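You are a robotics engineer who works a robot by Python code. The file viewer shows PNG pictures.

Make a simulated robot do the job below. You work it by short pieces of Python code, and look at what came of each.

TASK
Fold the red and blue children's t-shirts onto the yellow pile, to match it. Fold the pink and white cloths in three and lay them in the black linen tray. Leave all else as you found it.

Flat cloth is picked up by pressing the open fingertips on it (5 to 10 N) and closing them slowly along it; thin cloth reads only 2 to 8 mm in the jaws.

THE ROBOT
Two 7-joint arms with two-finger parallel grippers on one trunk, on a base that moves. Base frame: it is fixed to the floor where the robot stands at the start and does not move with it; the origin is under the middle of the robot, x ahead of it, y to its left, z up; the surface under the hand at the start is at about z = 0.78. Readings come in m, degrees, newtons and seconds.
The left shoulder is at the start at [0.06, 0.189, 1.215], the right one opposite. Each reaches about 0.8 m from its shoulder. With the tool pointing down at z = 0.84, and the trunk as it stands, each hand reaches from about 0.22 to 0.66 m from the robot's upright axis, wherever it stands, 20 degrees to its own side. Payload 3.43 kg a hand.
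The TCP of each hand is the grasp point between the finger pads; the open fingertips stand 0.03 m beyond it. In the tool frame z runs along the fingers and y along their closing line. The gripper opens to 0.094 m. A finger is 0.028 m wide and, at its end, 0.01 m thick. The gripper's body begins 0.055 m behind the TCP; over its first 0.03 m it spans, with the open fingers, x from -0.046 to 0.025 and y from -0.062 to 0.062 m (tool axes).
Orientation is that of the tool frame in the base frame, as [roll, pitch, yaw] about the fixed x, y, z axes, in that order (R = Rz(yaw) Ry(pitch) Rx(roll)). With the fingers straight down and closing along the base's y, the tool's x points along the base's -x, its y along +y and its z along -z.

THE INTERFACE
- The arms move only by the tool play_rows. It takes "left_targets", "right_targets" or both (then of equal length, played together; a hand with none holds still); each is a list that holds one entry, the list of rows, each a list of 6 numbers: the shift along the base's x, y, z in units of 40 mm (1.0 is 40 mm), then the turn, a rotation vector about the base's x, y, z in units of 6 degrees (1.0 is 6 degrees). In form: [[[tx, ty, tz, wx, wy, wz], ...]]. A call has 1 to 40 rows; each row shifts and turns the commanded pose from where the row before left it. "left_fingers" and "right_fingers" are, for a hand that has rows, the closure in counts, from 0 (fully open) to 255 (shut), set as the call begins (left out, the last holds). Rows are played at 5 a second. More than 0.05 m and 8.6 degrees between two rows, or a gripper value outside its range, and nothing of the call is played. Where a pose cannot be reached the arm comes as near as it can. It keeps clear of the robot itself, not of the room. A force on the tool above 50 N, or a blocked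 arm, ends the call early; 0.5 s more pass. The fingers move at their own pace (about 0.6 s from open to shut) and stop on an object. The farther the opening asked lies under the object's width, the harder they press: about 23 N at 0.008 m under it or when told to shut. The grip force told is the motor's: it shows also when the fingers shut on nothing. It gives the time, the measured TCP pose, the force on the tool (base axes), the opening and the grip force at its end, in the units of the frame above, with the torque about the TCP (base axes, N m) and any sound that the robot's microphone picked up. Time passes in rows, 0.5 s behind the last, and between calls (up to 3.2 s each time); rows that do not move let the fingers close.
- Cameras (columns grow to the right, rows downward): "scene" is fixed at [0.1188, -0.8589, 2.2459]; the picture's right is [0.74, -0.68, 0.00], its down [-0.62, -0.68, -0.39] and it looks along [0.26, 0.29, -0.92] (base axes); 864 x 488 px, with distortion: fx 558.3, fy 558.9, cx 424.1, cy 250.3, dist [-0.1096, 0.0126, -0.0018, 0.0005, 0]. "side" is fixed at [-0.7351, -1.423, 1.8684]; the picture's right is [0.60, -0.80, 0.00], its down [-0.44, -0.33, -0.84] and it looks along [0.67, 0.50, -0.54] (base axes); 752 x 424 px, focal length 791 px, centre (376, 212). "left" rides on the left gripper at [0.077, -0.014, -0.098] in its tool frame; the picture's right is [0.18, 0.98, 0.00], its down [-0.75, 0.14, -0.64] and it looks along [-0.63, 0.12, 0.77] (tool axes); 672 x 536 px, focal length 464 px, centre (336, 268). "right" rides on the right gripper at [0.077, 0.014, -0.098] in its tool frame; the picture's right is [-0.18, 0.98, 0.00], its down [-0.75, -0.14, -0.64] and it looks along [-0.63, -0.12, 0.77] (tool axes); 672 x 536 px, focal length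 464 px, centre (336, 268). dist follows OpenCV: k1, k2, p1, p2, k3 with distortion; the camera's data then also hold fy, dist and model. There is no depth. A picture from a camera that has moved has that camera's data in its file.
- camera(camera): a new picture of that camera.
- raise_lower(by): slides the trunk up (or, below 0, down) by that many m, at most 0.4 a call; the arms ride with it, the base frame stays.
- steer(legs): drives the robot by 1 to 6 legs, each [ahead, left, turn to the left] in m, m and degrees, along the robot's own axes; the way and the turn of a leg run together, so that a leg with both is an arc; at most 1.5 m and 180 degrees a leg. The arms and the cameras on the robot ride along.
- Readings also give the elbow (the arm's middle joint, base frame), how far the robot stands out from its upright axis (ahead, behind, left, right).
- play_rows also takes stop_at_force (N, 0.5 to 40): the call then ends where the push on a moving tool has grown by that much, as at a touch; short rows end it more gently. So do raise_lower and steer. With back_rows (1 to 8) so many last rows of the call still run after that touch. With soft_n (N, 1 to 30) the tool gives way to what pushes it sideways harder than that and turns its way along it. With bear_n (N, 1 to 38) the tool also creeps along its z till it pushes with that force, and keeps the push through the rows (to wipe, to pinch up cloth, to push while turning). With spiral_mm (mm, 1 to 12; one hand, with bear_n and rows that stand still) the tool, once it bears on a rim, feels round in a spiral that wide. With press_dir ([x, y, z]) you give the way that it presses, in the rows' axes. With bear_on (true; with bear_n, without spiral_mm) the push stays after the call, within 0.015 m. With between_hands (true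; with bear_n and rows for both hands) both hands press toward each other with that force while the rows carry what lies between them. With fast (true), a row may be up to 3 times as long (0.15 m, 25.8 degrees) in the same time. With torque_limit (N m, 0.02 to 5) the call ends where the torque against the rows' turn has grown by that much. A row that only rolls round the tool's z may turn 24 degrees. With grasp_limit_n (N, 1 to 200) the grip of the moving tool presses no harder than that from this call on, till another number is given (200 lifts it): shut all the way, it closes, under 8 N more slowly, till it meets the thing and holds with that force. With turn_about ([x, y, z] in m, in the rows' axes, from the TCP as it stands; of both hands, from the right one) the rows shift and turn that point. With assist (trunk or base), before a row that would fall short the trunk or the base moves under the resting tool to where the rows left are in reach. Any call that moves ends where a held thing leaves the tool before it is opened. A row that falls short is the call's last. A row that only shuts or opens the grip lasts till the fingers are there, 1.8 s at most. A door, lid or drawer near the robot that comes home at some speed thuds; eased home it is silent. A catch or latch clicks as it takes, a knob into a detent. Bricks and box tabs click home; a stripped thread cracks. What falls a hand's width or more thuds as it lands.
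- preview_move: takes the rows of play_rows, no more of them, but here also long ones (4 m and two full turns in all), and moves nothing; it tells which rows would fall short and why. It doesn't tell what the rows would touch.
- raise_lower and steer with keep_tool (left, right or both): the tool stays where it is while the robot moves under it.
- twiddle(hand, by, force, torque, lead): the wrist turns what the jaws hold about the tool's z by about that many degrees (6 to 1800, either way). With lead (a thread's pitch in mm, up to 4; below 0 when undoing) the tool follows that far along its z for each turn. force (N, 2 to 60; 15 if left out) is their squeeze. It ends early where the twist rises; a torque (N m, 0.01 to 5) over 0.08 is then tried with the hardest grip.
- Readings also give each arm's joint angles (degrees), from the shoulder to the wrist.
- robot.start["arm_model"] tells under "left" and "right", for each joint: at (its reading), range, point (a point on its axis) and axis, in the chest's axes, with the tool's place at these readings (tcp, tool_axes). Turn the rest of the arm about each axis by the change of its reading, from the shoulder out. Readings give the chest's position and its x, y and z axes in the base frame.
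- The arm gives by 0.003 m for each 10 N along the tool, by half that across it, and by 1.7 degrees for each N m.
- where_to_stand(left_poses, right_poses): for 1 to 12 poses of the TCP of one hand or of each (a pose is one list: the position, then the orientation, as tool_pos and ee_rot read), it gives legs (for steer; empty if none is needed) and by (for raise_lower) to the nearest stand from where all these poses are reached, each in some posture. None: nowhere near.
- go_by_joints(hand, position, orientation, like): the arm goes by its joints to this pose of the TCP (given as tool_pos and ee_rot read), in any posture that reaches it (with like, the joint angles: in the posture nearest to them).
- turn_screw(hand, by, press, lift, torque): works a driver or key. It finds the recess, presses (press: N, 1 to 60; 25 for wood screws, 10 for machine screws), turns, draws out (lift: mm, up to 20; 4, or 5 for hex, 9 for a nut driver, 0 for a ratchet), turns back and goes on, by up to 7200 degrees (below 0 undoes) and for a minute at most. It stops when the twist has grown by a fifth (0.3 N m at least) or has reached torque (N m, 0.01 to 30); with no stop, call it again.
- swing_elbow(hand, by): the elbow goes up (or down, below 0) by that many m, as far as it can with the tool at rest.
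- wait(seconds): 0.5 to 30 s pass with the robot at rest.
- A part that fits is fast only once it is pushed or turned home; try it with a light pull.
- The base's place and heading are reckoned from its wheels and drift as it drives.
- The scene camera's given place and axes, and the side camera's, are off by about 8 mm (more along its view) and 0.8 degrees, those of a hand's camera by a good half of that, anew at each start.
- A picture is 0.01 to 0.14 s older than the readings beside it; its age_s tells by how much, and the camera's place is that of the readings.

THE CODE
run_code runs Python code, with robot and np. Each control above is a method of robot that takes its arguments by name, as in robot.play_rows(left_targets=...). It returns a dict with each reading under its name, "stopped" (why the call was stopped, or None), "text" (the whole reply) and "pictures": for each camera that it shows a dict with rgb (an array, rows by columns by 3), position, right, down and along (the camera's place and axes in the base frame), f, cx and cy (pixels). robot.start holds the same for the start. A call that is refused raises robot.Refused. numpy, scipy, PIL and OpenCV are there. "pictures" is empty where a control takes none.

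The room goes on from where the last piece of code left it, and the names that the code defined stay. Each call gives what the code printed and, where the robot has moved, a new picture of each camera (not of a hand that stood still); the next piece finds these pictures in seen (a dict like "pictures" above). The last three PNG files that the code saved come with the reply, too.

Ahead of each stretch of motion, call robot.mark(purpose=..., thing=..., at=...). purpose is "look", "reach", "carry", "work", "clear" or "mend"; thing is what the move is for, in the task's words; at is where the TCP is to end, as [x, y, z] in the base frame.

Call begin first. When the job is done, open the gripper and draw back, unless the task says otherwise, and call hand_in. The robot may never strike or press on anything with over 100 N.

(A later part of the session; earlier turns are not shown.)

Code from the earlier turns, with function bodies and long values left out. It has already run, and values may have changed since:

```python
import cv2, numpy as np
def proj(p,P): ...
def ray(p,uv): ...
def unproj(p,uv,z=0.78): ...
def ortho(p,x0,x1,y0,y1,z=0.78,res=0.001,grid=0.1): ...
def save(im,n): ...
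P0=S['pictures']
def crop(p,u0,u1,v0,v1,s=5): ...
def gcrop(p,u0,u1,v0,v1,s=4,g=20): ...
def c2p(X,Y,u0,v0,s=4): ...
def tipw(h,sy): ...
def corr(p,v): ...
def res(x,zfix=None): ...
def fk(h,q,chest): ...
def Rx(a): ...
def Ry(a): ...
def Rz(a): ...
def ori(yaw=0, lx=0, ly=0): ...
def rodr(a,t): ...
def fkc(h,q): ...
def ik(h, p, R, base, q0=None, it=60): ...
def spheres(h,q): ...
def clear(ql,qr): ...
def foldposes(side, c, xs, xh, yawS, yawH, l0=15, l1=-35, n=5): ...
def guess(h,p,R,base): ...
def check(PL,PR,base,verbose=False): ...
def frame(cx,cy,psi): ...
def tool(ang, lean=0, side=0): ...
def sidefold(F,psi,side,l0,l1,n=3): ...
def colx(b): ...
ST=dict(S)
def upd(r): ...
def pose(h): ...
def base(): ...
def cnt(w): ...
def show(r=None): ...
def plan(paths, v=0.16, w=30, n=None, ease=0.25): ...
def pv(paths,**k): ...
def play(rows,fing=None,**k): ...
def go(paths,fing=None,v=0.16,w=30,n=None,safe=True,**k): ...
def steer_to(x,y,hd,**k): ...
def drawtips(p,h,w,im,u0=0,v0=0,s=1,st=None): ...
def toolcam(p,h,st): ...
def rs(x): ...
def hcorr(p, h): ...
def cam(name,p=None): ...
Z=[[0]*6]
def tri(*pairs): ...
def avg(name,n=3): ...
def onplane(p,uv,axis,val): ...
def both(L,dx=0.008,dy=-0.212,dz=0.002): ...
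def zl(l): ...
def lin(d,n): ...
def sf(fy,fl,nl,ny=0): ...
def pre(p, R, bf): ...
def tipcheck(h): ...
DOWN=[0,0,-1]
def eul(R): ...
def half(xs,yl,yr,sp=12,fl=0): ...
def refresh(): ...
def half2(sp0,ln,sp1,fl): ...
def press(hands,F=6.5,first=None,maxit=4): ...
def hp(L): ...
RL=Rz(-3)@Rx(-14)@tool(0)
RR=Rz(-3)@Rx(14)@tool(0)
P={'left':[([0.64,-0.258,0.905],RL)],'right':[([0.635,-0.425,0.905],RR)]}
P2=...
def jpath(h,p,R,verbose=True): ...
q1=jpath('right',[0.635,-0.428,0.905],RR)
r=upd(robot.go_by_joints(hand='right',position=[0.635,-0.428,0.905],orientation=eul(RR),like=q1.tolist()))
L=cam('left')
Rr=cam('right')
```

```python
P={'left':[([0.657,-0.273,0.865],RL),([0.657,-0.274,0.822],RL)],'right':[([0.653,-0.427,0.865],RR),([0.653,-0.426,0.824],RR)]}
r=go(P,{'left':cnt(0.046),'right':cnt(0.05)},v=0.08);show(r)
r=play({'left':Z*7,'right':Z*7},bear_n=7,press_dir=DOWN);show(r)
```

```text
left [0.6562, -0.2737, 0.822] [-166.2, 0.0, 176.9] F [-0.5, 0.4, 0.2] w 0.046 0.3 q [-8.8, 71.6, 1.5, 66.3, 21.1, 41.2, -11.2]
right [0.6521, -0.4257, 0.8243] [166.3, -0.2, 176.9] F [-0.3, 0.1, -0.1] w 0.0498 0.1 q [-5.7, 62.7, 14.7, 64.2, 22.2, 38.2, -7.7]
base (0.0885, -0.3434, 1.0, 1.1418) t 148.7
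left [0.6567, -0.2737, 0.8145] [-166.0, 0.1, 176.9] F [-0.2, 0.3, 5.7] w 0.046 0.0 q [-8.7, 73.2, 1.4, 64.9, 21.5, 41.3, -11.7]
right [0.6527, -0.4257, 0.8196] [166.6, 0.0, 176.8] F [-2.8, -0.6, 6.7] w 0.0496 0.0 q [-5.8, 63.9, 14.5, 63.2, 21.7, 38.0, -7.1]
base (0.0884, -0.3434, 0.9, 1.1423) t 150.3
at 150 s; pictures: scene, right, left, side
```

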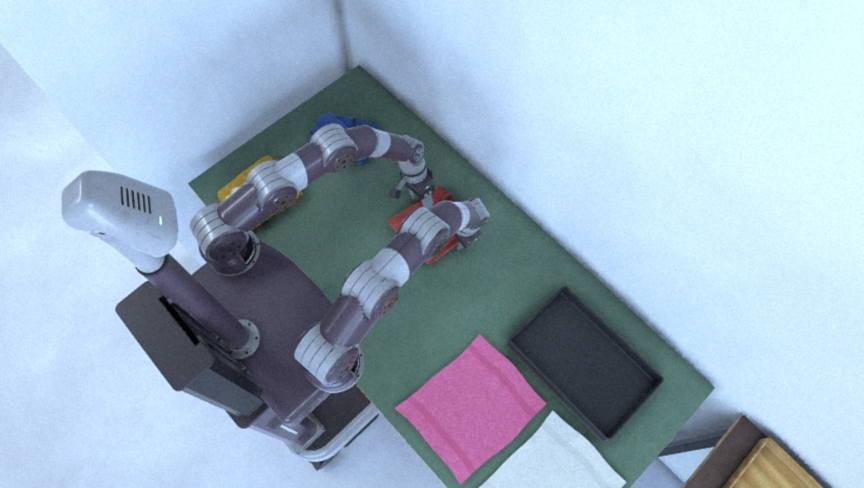

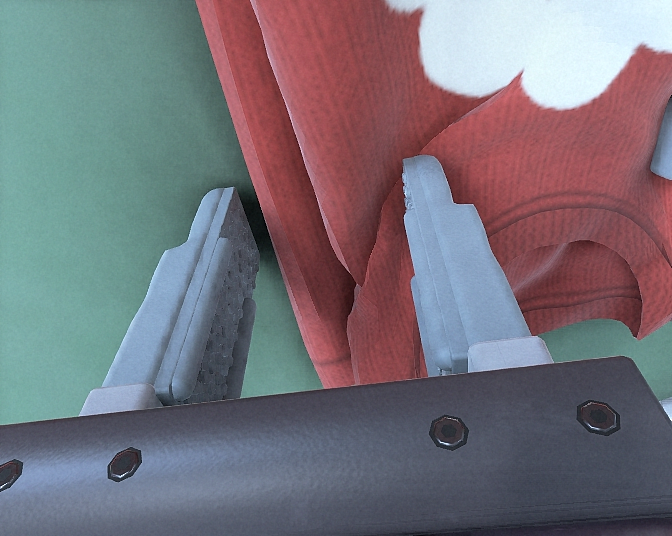

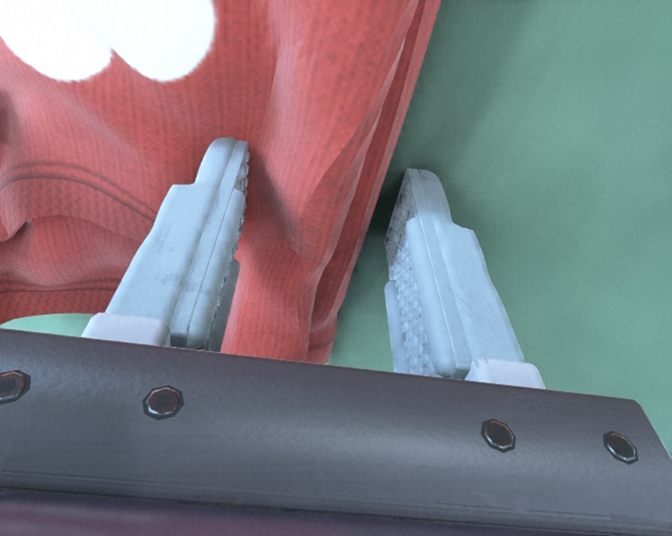

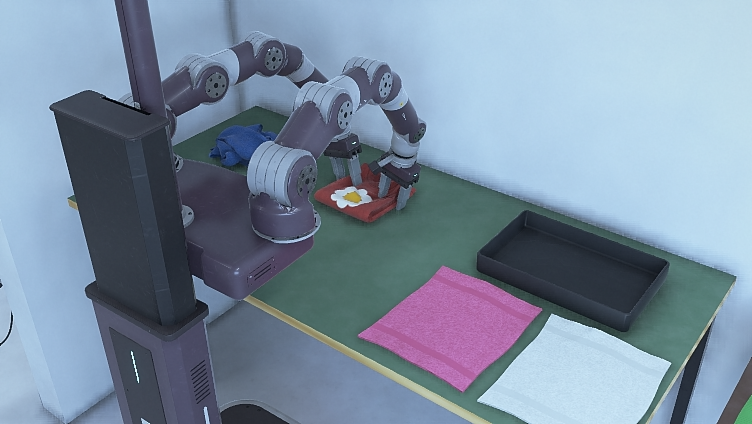

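```python
robot.mark(purpose='carry',thing='red t-shirt',at=[0.335,0.155,0.86])
r=play({'left':lin([0,-0.014,-0.001],2)+Z*4,'right':lin([0,0.015,-0.0015],2)+Z*4},{'left':255,'right':255},grasp_limit_n=25);show(r)
l0=pose('left');r0=pose('right')
r=go({'left':[(l0[0]+[-0.005,0,0.055],l0[1])],'right':[(r0[0]+[-0.005,0,0.052],r0[1])]},{'left':255,'right':255},v=0.06,grasp_limit_n=200);show(r)
sd_=avg('side');save(gcrop(sd_,290,460,110,270,6),'c1.png')
```

```text
left [0.6579, -0.2859, 0.8161] [-165.8, 0.2, 176.9] F [-0.7, 3.7, 12.2] w 0.0081 22.7 q [-10.0, 73.7, 1.0, 63.8, 21.5, 41.8, -10.2]
right [0.6529, -0.4102, 0.8181] [165.7, 0.0, 176.9] F [0.2, 0.4, 7.6] w 0.0081 18.9 q [-7.1, 64.6, 14.3, 62.3, 23.1, 38.2, -7.0]
base (0.0885, -0.3434, 1.0, 1.1423) t 151.6
left [0.6513, -0.2875, 0.8658] [-165.9, 0.1, 177.0] F [-0.3, 0.1, -0.7] w 0.0073 23.1 q [-10.3, 64.7, 1.8, 70.8, 20.8, 42.8, -9.1]
right [0.6474, -0.4112, 0.8671] [165.9, -0.2, 177.0] F [-0.3, 0.2, -0.3] w 0.0076 17.4 q [-7.3, 56.1, 14.8, 68.4, 21.8, 40.0, -5.4]
base (0.0884, -0.3434, 1.0, 1.142) t 153.4
at 154 s; pictures: scene, right, left, side, c1.png
```

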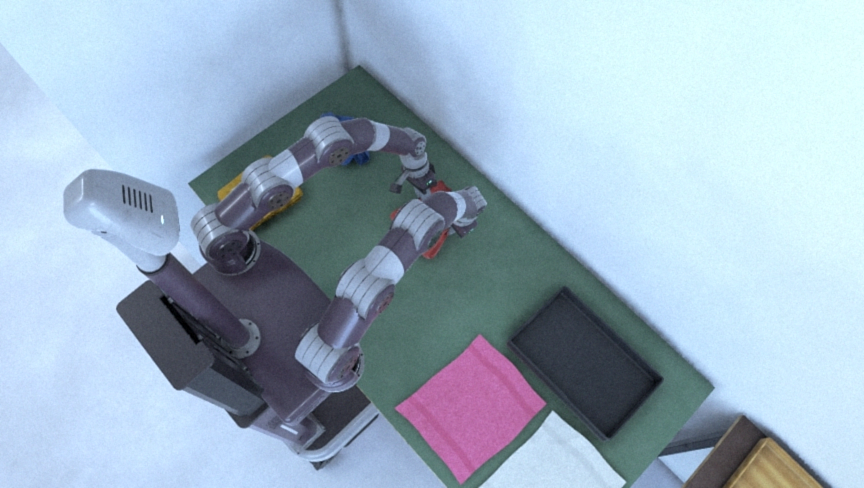

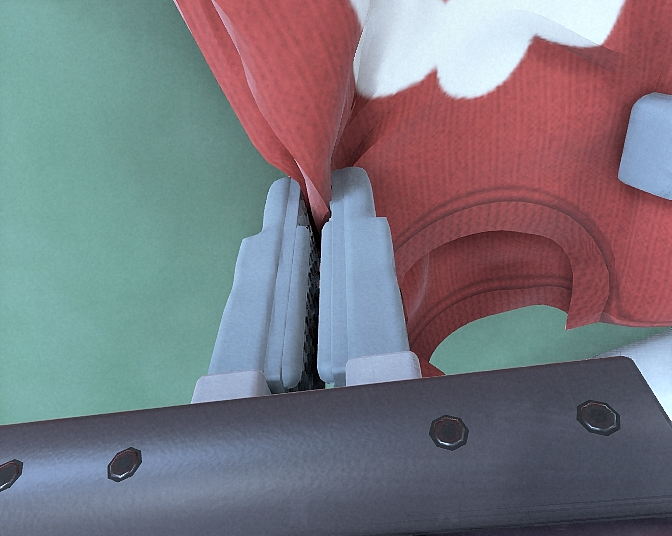

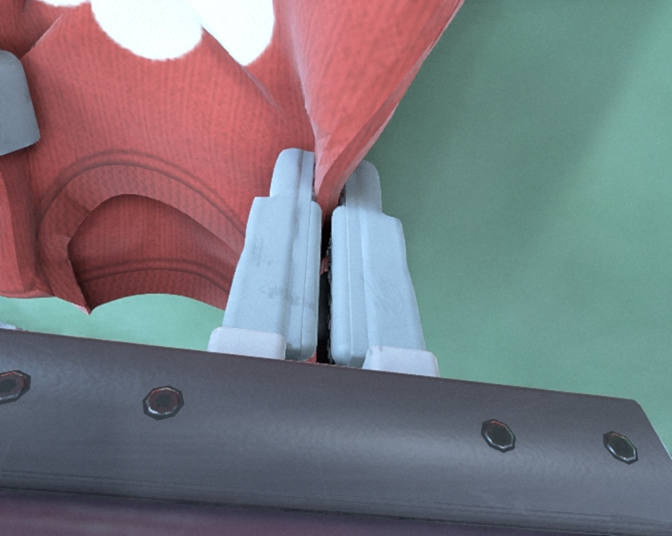

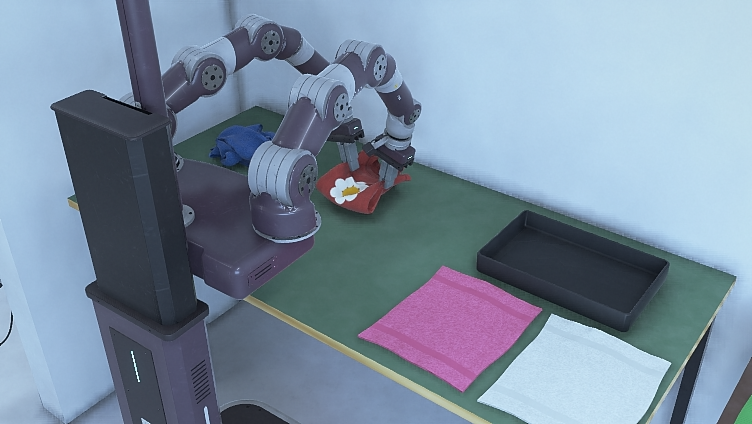

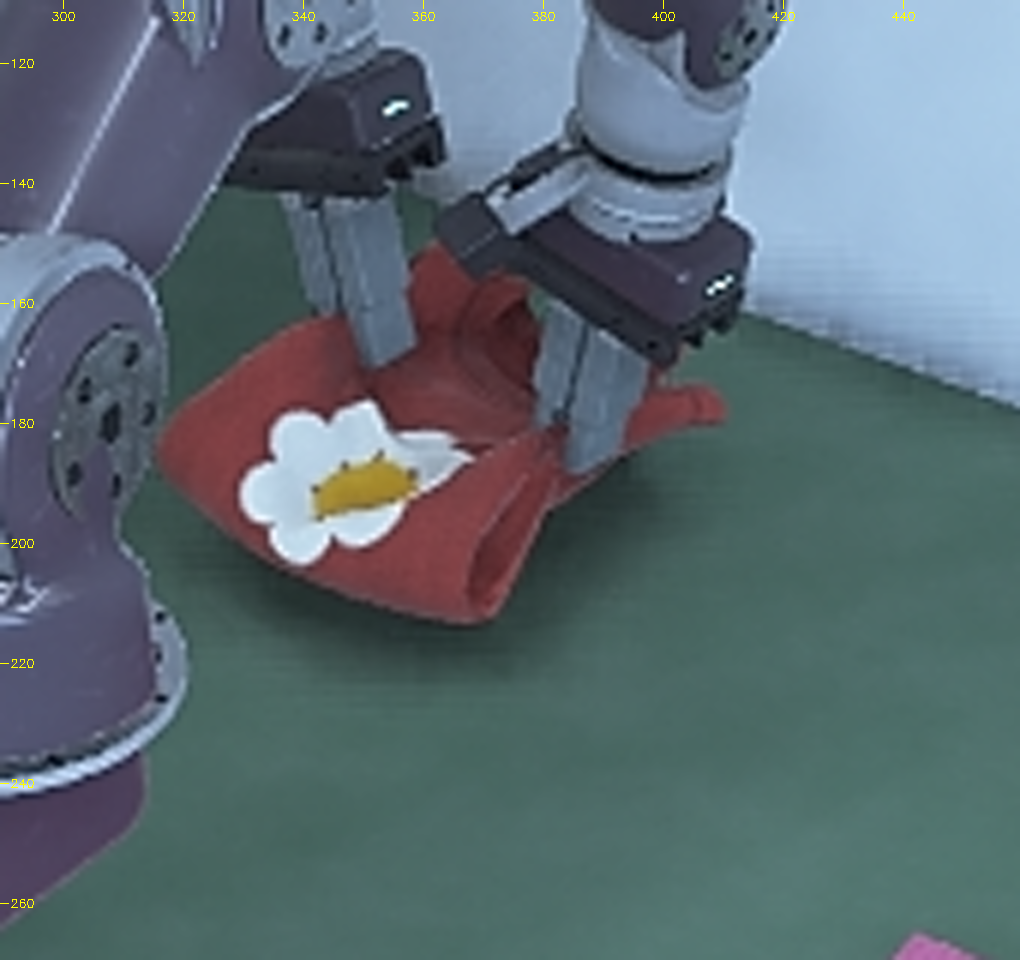

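```python
s0=cam('scene',P0['scene']);d0=cam('side',P0['side'])
print('neckL',tri((d0,c2p(492,303,100,115,6)),(s0,c2p(487,383,200,95,6))))
print('flower',tri((d0,c2p(250,480,100,115,6)),(s0,c2p(262,636,200,95,6))))
print('near right top corner',tri((d0,c2p(305,598,100,115,6)),(s0,c2p(272,805,200,95,6))))
for z in(0.815,0.82):
  print(z,unproj(d0,[c2p(637,368,100,115,6),c2p(648,410,100,115,6),c2p(400,285,100,115,6)],z).round(3),unproj(s0,[c2p(110,585,200,95,6),c2p(400,362,200,95,6)],z).round(3))
```

```text
neckL (array([0.4364, 0.1434, 0.8089]), array([0., 0.]))
flower (array([0.2635, 0.0941, 0.8181]), array([0.0006, 0.0006]))
near right top corner (array([0.217 , 0.0092, 0.8175]), array([0.0045, 0.0045]))
0.815 [[0.429 0.038 0.815]
 [0.407 0.007 0.815]
 [0.416 0.181 0.815]] [[0.223 0.173 0.815]
 [0.409 0.181 0.815]]
0.82 [[0.424 0.031 0.82 ]
 [0.402 0.    0.82 ]
 [0.41  0.173 0.82 ]] [[0.223 0.169 0.82 ]
 [0.408 0.177 0.82 ]]
at 154 s; pictures: none, as the robot has not moved
```

```python
def rigid(hands,piv,dyaw,dp):
    out={}
    for h in hands:
        p,R=pose(h);out[h]=(Rz(dyaw)@(p-piv)+piv+dp,Rz(dyaw)@R)
    return out
mid=(pose('left')[0]+pose('right')[0])/2
bf=(-0.04,-0.035,0,base()[3])
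T=rigid(('left','right'),mid,3,np.array([0.334,0.086,0.935])-mid)
pl=pre(*T['left'],bf);pr=pre(*T['right'],bf);print(pl[0],pr[0])
U=rigid(('left','right'),mid,0.5,np.array([-0.03,0.015,0.055]))
P={'left':[U['left'],pl],'right':[U['right'],pr]}
r=go(P,v=0.12);show(r)
r=steer_to(*bf[:3]);show(r)
```

```text
[ 0.45786211 -0.15405587  0.93435   ] [ 0.46260048 -0.27772659  0.93565   ]
left [0.4583, -0.1535, 0.9338] [-166.2, -0.1, -179.1] F [-0.2, -0.1, -0.7] w 0.0073 23.2 q [8.0, 24.5, 19.1, 119.0, 36.3, 23.5, -42.2]
right [0.4628, -0.2767, 0.9352] [166.1, -0.6, -179.1] F [-0.1, 0.2, -0.4] w 0.0076 17.4 q [-32.4, 26.4, 25.8, 100.2, 31.3, 23.6, 4.1]
base (0.0885, -0.3435, 1.0, 1.146) t 157.1
left [0.3318, 0.1586, 0.9343] [-165.9, -0.1, 179.8] F [-0.1, 0.3, -0.5] w 0.0073 22.4 q [8.2, 24.4, 19.2, 119.0, 36.4, 23.7, -42.5]
right [0.3337, 0.0349, 0.9356] [166.3, -0.3, 179.8] F [-0.5, 0.4, -0.4] w 0.0076 17.4 q [-32.6, 26.3, 25.7, 100.4, 30.9, 23.3, 4.5]
base (-0.0443, -0.028, 0.1, 1.146) t 160.2
at 160 s; pictures: scene, right, left, side
```

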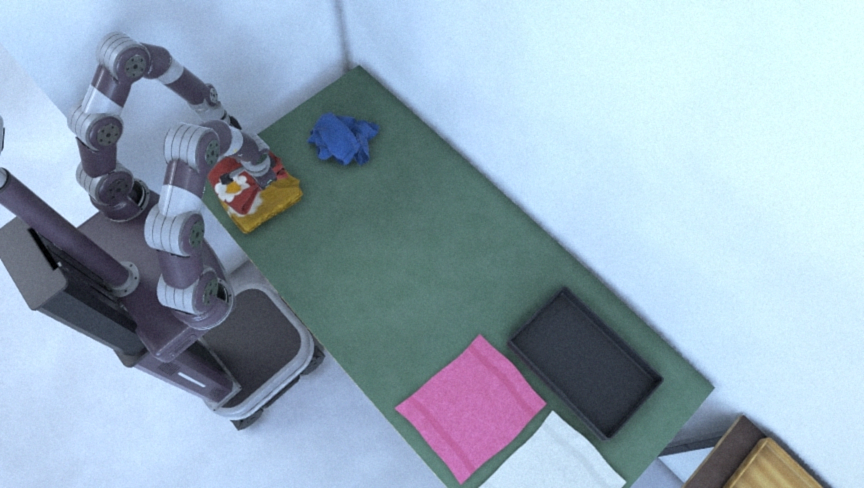

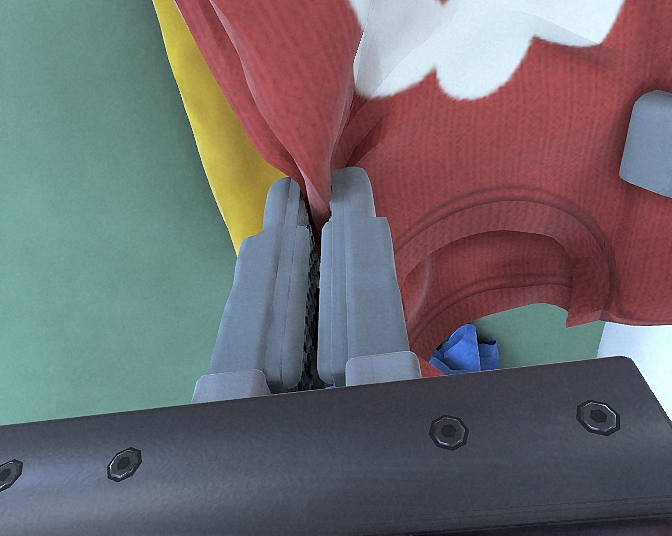

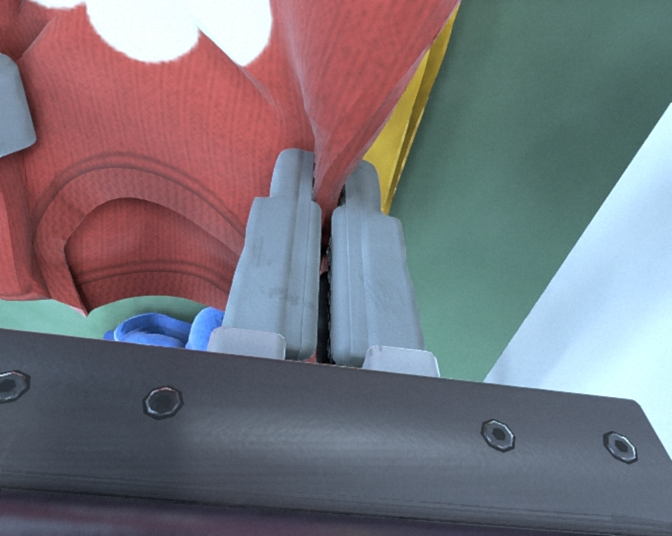

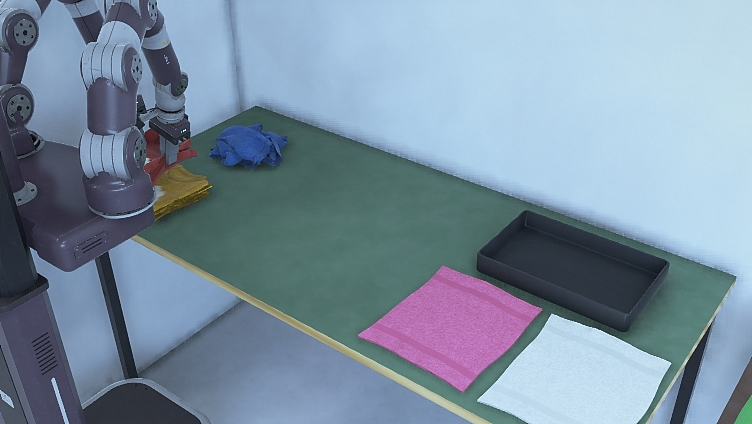

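```python
L=cam('left');Rr=cam('right');sd_=avg('side');sc_=avg('scene')
print('right edge',unproj(Rr,[(153,0),(190,140),(236,250)],0.812).round(3));print('left edge',unproj(L,[(461,3),(392,213)],0.80).round(3),unproj(L,[(452,15),(385,205)],0.812).round(3))
im=gcrop(sd_,120,240,90,230,7);drawtips(sd_,'right',ST['right_gripper_width'],im,120,90,7);save(im,'c1.png')
im=gcrop(sc_,190,320,120,250,7);drawtips(sc_,'right',ST['right_gripper_width'],im,190,120,7);save(im,'c2.png')
```

```text
right edge [[ 0.278  0.004  0.812]
 [ 0.334 -0.003  0.812]
 [ 0.4   -0.003  0.812]]
left edge [[0.287 0.176 0.8  ]
 [0.395 0.175 0.8  ]] [[0.291 0.174 0.812]
 [0.384 0.17  0.812]]
at 160 s; pictures: c1.png, c2.png
```

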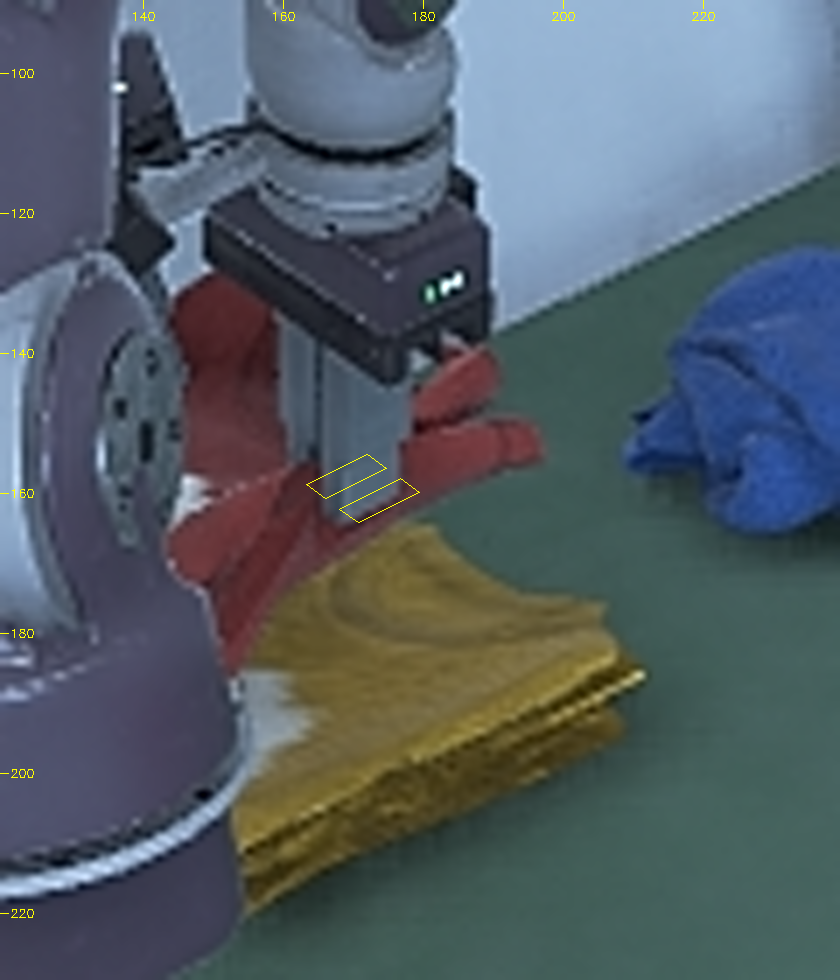

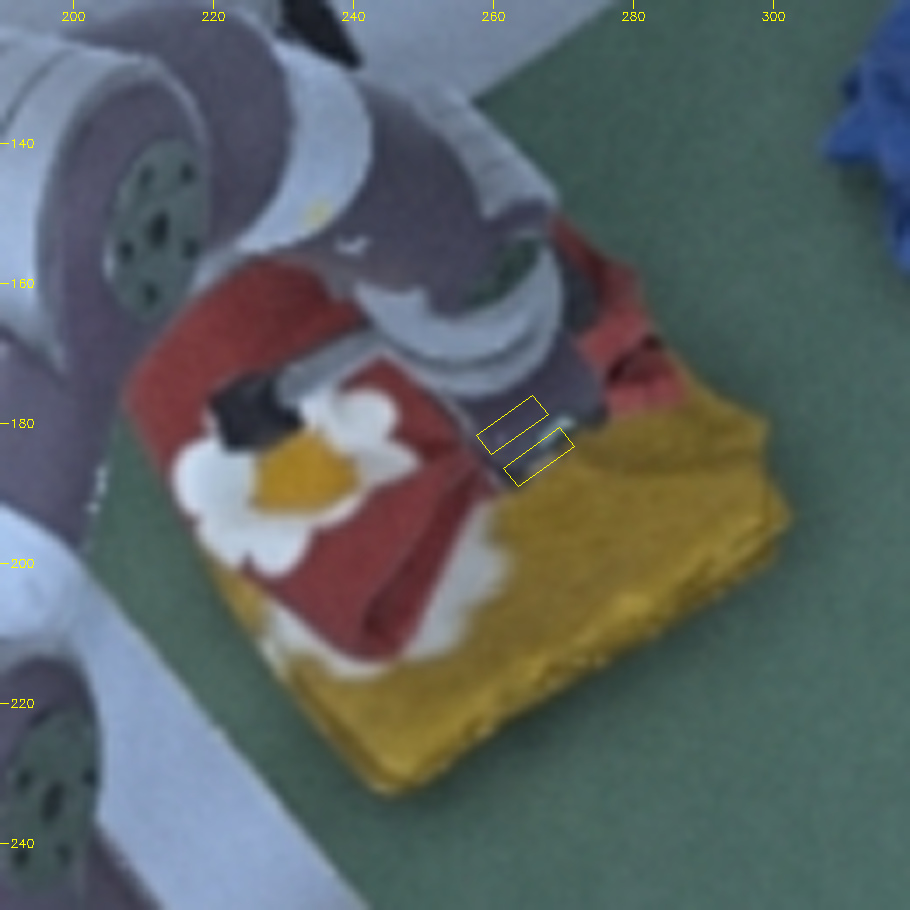

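```python
mid=(pose('left')[0]+pose('right')[0])/2
A=rigid(('left','right'),mid,0,np.array([0.329,0.087,0.89])-mid);B=rigid(('left','right'),mid,0,np.array([0.334,0.087,0.856])-mid)
r=go({h:[A[h],B[h]] for h in A},v=0.07);show(r)
robot.mark(purpose='clear',thing='red t-shirt',at=[0.334,0.18,0.92])
r=play({'left':lin([0,0.02,0.002],3)+Z,'right':lin([0,-0.02,0.002],3)+Z},{'left':cnt(0.052),'right':cnt(0.052)});show(r)
l0=pose('left');r0=pose('right')
r=go({'left':[(l0[0]+[0,0.008,0.025],l0[1]),(l0[0]+[-0.02,0.008,0.085],tool(0))],'right':[(r0[0]+[0,-0.008,0.025],r0[1]),(r0[0]+[-0.02,-0.02,0.085],tool(0))]},v=0.1);show(r)
sd_=avg('side');sc_=avg('scene');save(gcrop(sd_,110,240,110,240,7),'c1.png');save(gcrop(sc_,190,320,120,250,7),'c2.png')
```

```text
left [0.333, 0.1481, 0.8603] [-165.9, 0.0, 179.8] F [-0.1, 1.7, 14.9] w 0.0073 23.0 q [6.6, 31.2, 32.7, 107.4, 54.1, 17.4, -59.6]
right [0.3351, 0.0248, 0.8603] [166.1, -0.1, 179.8] F [0.8, -1.2, 10.3] w 0.0076 16.7 q [-31.1, 32.9, 36.7, 91.1, 45.3, 16.9, -12.1]
base (-0.0443, -0.0279, 0.1, 1.1466) t 162.2
left [0.3334, 0.1679, 0.8572] [-165.9, 0.0, 179.7] F [0.0, -0.4, 0.6] w 0.0517 0.1 q [10.1, 31.8, 32.5, 107.0, 51.6, 17.8, -60.7]
right [0.3356, 0.005, 0.8587] [166.1, -0.4, 179.8] F [-0.4, 0.3, 0.3] w 0.052 0.6 q [-28.4, 30.5, 39.7, 91.6, 46.9, 17.1, -16.5]
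base (-0.0443, -0.0279, 0.1, 1.1459) t 164.2
left [0.3138, 0.1759, 0.9419] [179.7, 0.0, 179.9] F [-0.3, -0.2, 0.1] w 0.0514 0.0 q [2.4, 24.3, 11.7, 128.5, -1.2, 15.4, -1.1]
right [0.316, -0.0156, 0.9439] [179.9, 0.2, -179.9] F [-0.2, 0.3, 0.2] w 0.052 0.1 q [-34.0, 25.5, 19.6, 108.7, 0.0, 25.9, 33.7]
base (-0.0443, -0.0279, 0.1, 1.1459) t 167.0
at 167 s; pictures: scene, right, left, side, c1.png, c2.png
```

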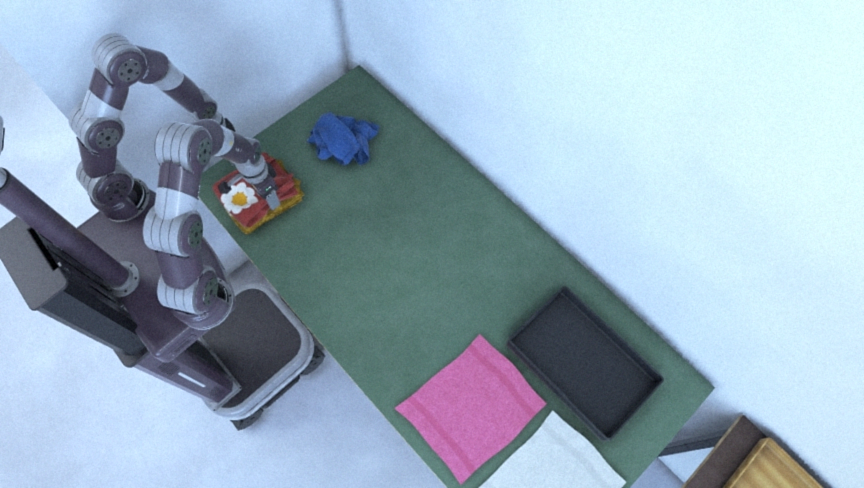

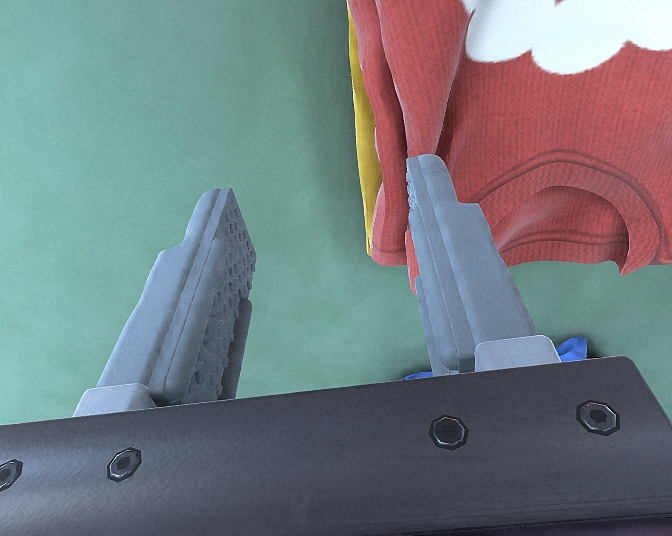

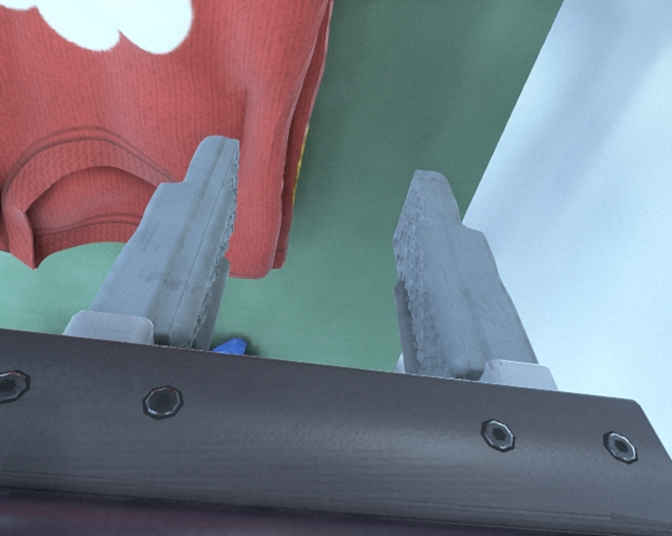

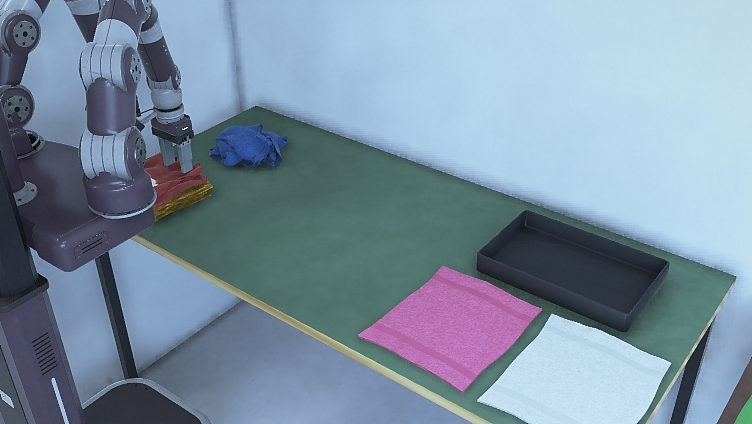

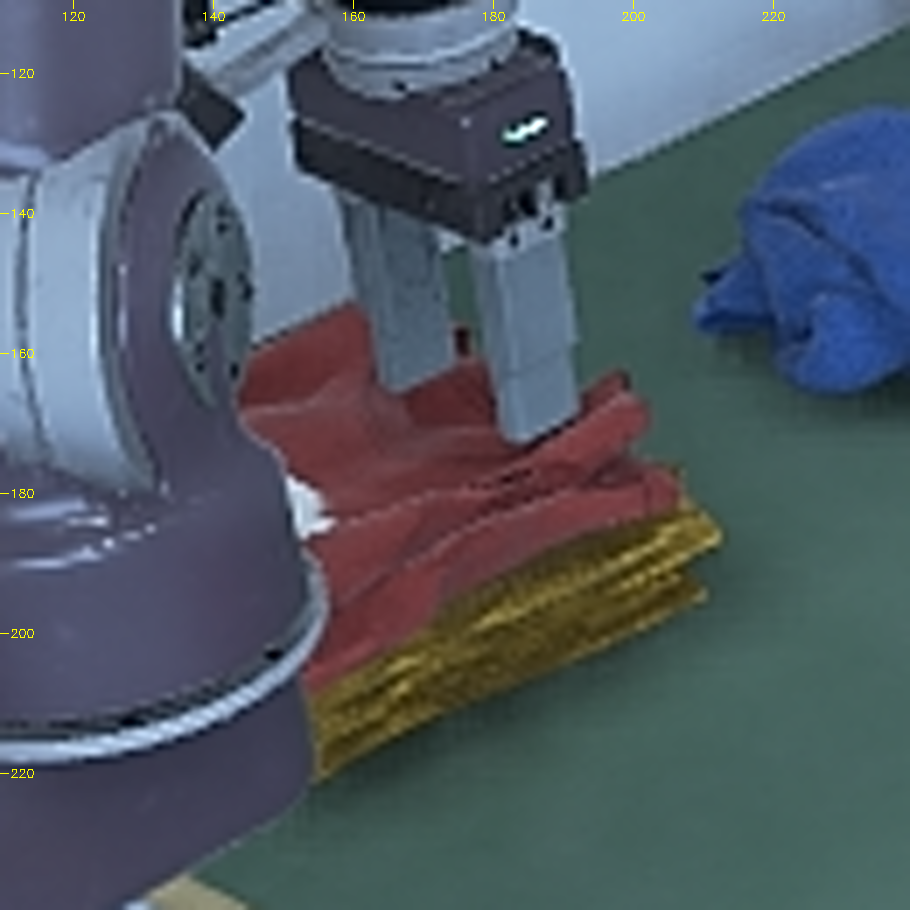

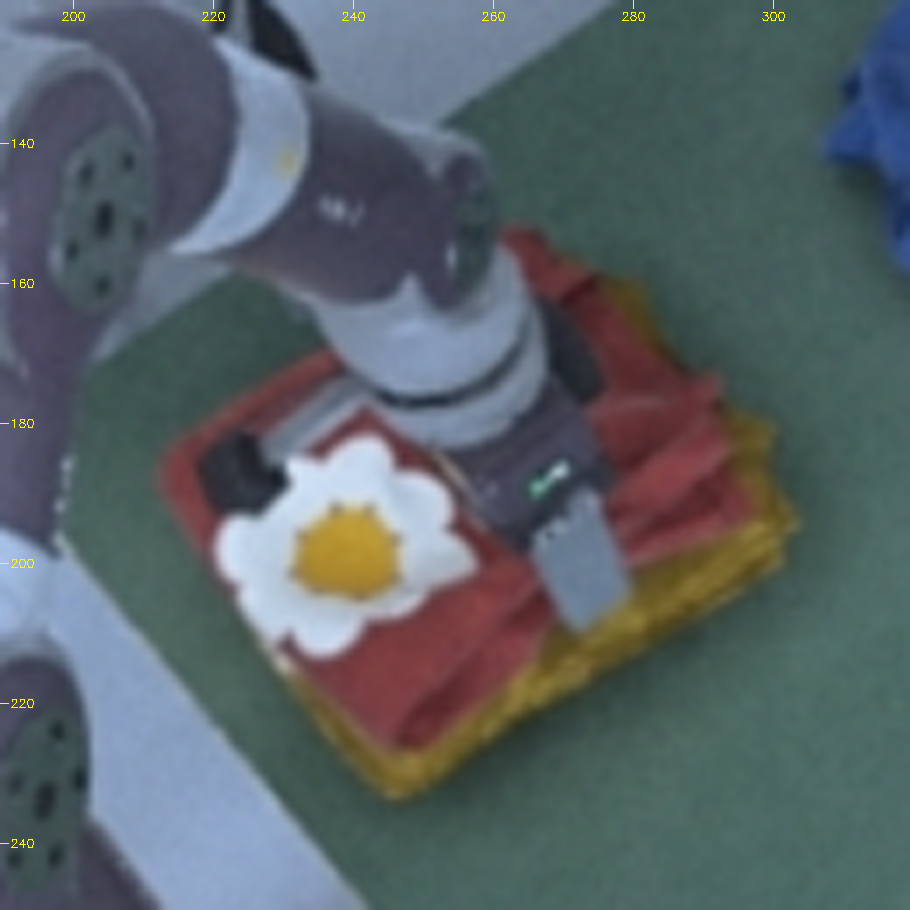

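```python
L=cam('left',seen['left']);Rr=cam('right',seen['right'])
print('neck pt R',tri((L,(36,268)),(Rr,(415,293))));
print('petal notch',tri((L,(121,33)),(Rr,(629,42))),tri((L,(38,9)),(Rr,(533,50))))
print('neck pt L',tri((L,(228,262)),(Rr,(622,275))))
save(np.hstack([ortho(L,0.26,0.48,-0.03,0.21,z=0.835,res=0.0004,grid=0.02),ortho(Rr,0.26,0.48,-0.03,0.21,z=0.835,res=0.0004,grid=0.02)]),'c1.png')
```

```text
neck pt R (array([0.455 , 0.0171, 0.8128]), array([0.0015, 0.0015]))
petal notch (array([0.2981, 0.099 , 0.8554]), array([0.0033, 0.0033])) (array([0.2973, 0.0677, 0.848 ]), array([0.0032, 0.0032]))
neck pt L (array([0.4309, 0.1346, 0.829 ]), array([0.0102, 0.0102]))
at 167 s; pictures: c1.png
```

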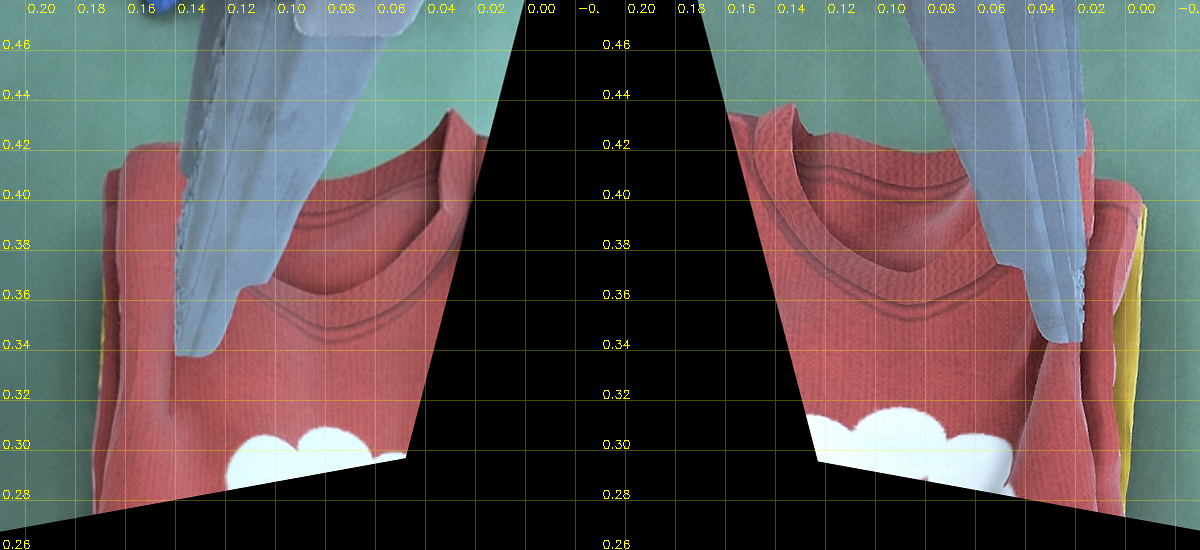

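```python
def tipto(tip,R): return (np.array(tip)-R@np.array([0,0,0.03]),R)
RL=Rx(-22)@tool(0);RR=Rx(22)@tool(0)
robot.mark(purpose='work',thing='red t-shirt',at=[0.345,0.17,0.86])
P={'left':[tipto([0.34,0.128,0.875],RL),tipto([0.342,0.128,0.846],RL),tipto([0.342,0.148,0.839],Rx(-14)@tool(0)),tipto([0.342,0.160,0.829],Rx(-5)@tool(0))],
   'right':[tipto([0.345,0.048,0.875],RR),tipto([0.347,0.048,0.846],RR),tipto([0.347,0.028,0.839],Rx(14)@tool(0)),tipto([0.347,0.014,0.829],Rx(5)@tool(0))]}
r=go(P,{'left':255,'right':255},v=0.06);show(r)
```

```text
left [0.3421, 0.1624, 0.8602] [-174.7, 0.1, -179.8] F [-0.3, -1.7, 2.6] w 0.0 16.5 q [3.2, 41.3, 14.2, 117.6, 37.5, 8.7, -40.0]
right [0.3472, 0.014, 0.862] [175.0, 0.4, -179.8] F [-0.2, 6.8, 8.5] w 0.0 18.5 q [-32.8, 44.0, 17.0, 99.7, 14.2, 16.8, 18.9]
base (-0.0444, -0.0279, 0.1, 1.1491) t 170.2
at 171 s; pictures: scene, right, left, side
```

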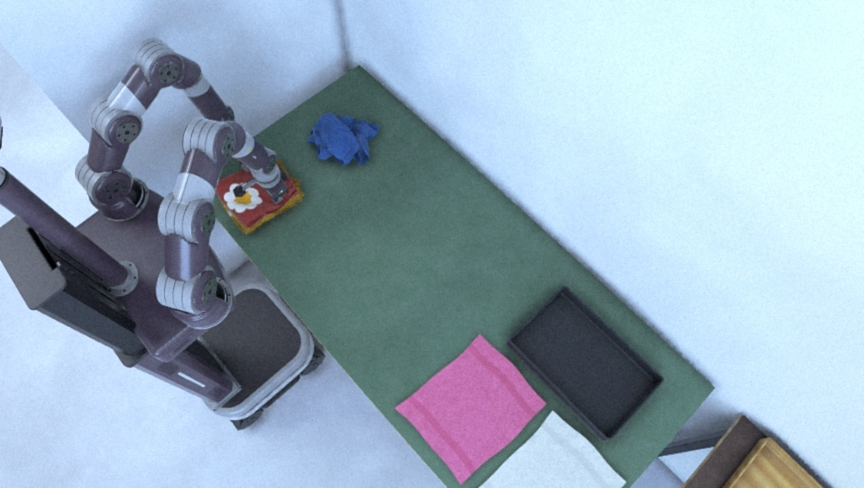

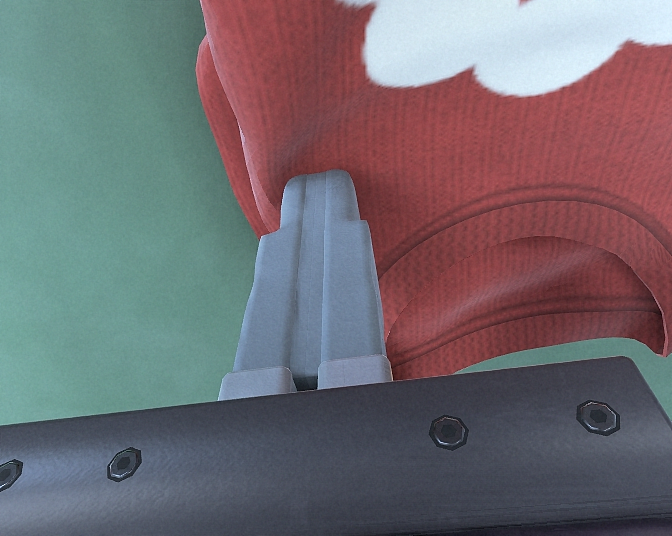

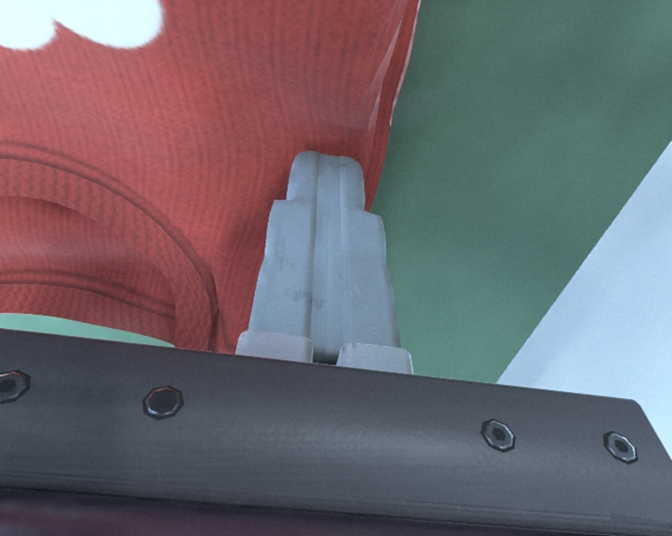

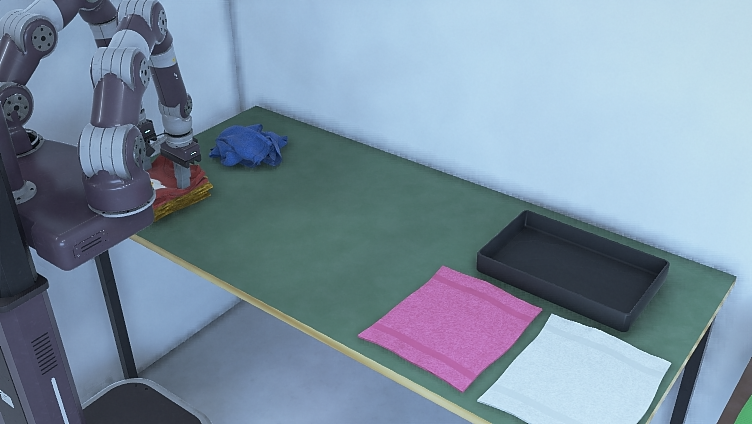

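```python
robot.mark(purpose='clear',thing='red t-shirt',at=[0.345,0.165,0.92])
l0=pose('left');r0=pose('right')
P={'left':[(l0[0]+[0,0,0.04],l0[1]),([0.42,0.135,0.94],tool(0))],'right':[(r0[0]+[0,0,0.04],r0[1]),([0.45,-0.07,0.92],tool(25))]}
r=go(P,{'left':cnt(0.06),'right':cnt(0.06)},v=0.12);show(r)
robot.mark(purpose='reach',thing='blue t-shirt',at=[0.66,0.0,0.86])
r=upd(robot.raise_lower(by=1.215-base()[3]));
r=steer_to(0.08,-0.03,0);show(r)
sd_=avg('side');sc_=avg('scene');save(gcrop(sd_,110,310,100,240,6),'c1.png')
```

```text
left [0.4194, 0.1341, 0.9389] [179.9, -0.1, -179.9] F [-0.3, -0.2, 0.1] w 0.0598 0.0 q [-4.0, 40.0, 1.6, 108.3, -0.3, 30.1, 4.6]
right [0.4489, -0.0735, 0.9159] [-179.8, -0.4, -155.2] F [-0.4, 0.3, 0.5] w 0.0598 0.1 q [-18.5, 43.4, 13.9, 85.5, -0.4, 37.5, -6.2]
base (-0.0444, -0.0279, 0.1, 1.1444) t 172.9
left [0.553, 0.1274, 1.0081] [179.9, -0.2, 179.6] F [-0.1, -0.5, 0.3] w 0.0598 0.0 q [-4.0, 42.2, -3.2, 110.8, -0.2, 30.1, 4.5]
right [0.5803, -0.0811, 0.986] [-179.8, -0.5, -155.8] F [-0.4, 0.1, 0.0] w 0.0598 0.0 q [-18.5, 45.0, 9.8, 88.1, -0.5, 37.3, -6.0]
base (0.0877, -0.0309, -0.7, 1.2122) t 176.1
at 176 s; pictures: scene, right, left, side, c1.png
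```

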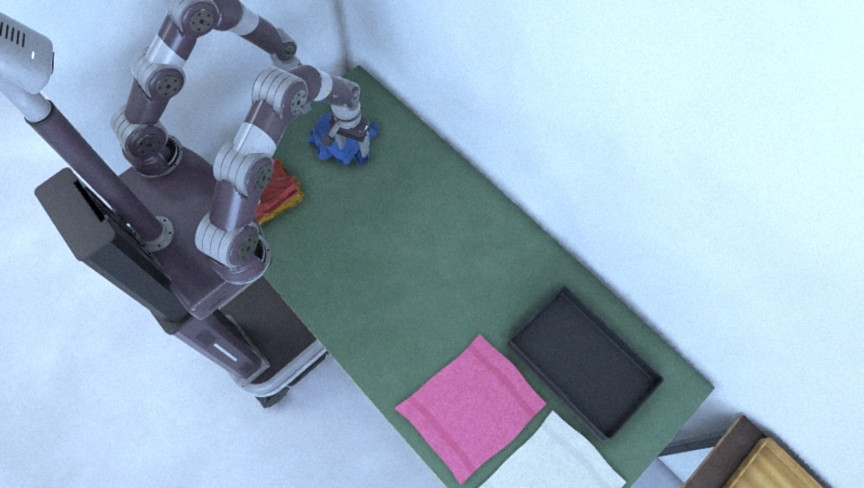

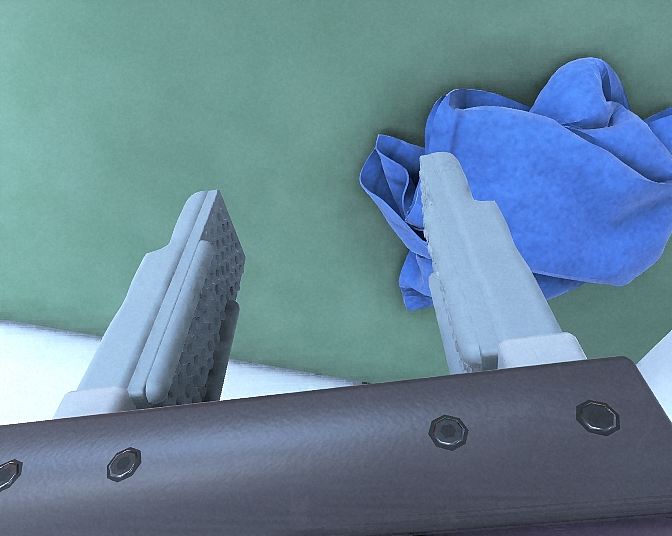

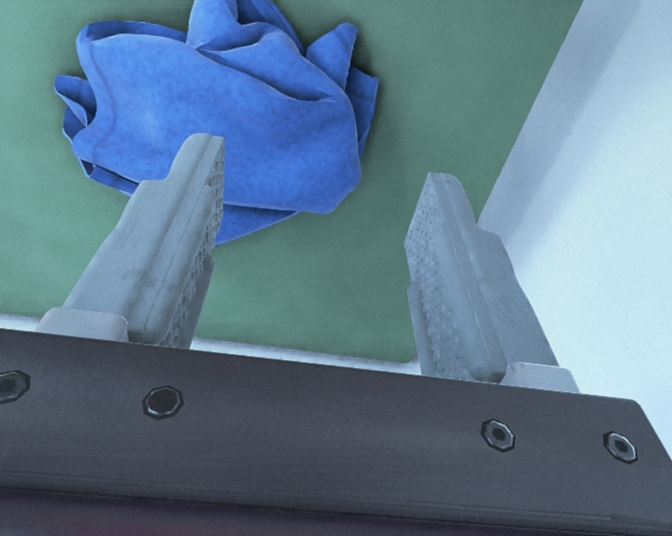

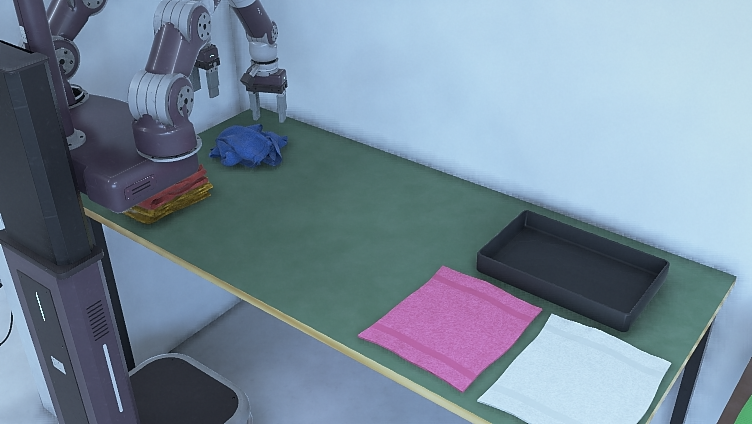

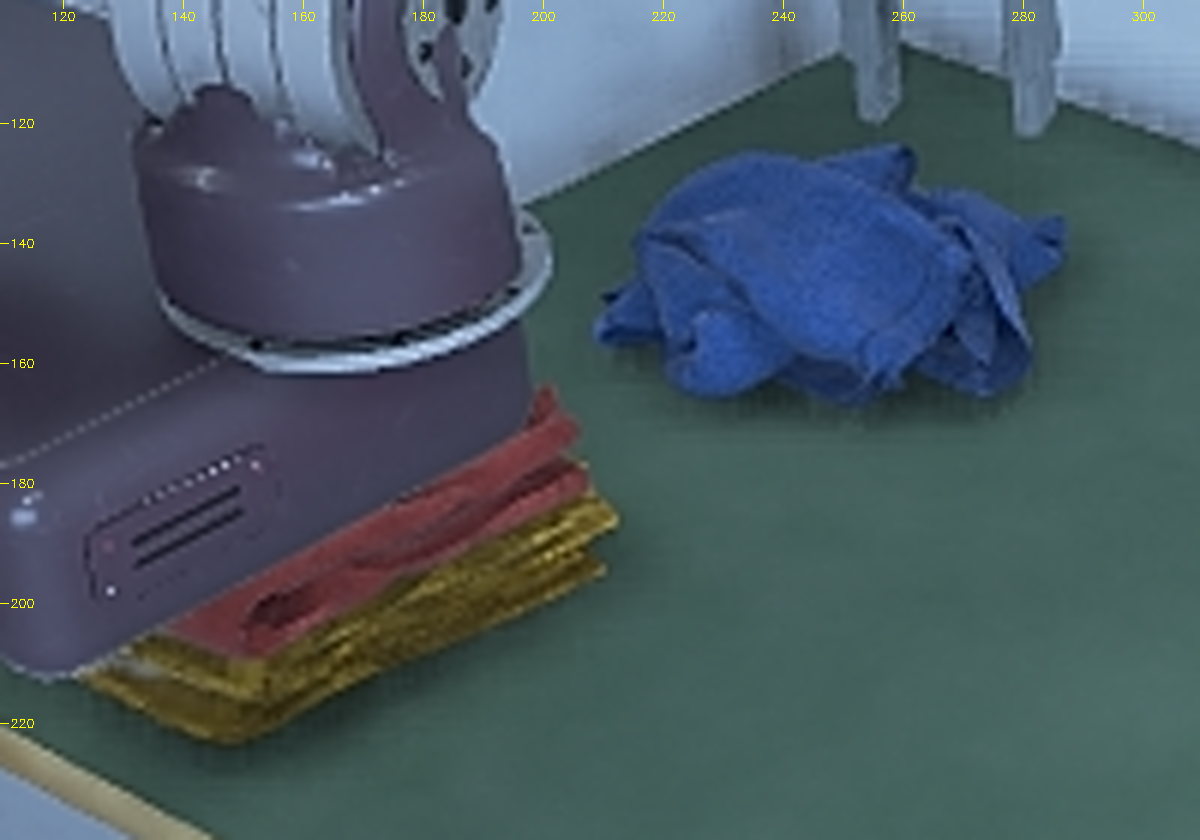

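```python
L=cam('left',seen['left']);Rr=cam('right',seen['right'])
def enh(im,clip=2.0):
    lab=cv2.cvtColor(im,cv2.COLOR_RGB2LAB);lab[...,0]=cv2.createCLAHE(clip,(4,4)).apply(lab[...,0]);return cv2.cvtColor(lab,cv2.COLOR_LAB2RGB)
save(enh(gcrop(L,40,390,0,260,4)),'c1.png');save(enh(gcrop(Rr,345,672,45,325,4)),'c2.png')
save(enh(gcrop(cam('left',P0['left']),130,420,150,370,5)),'c3.png')
```

```text
at 176 s; pictures: c1.png, c2.png, c3.png
```

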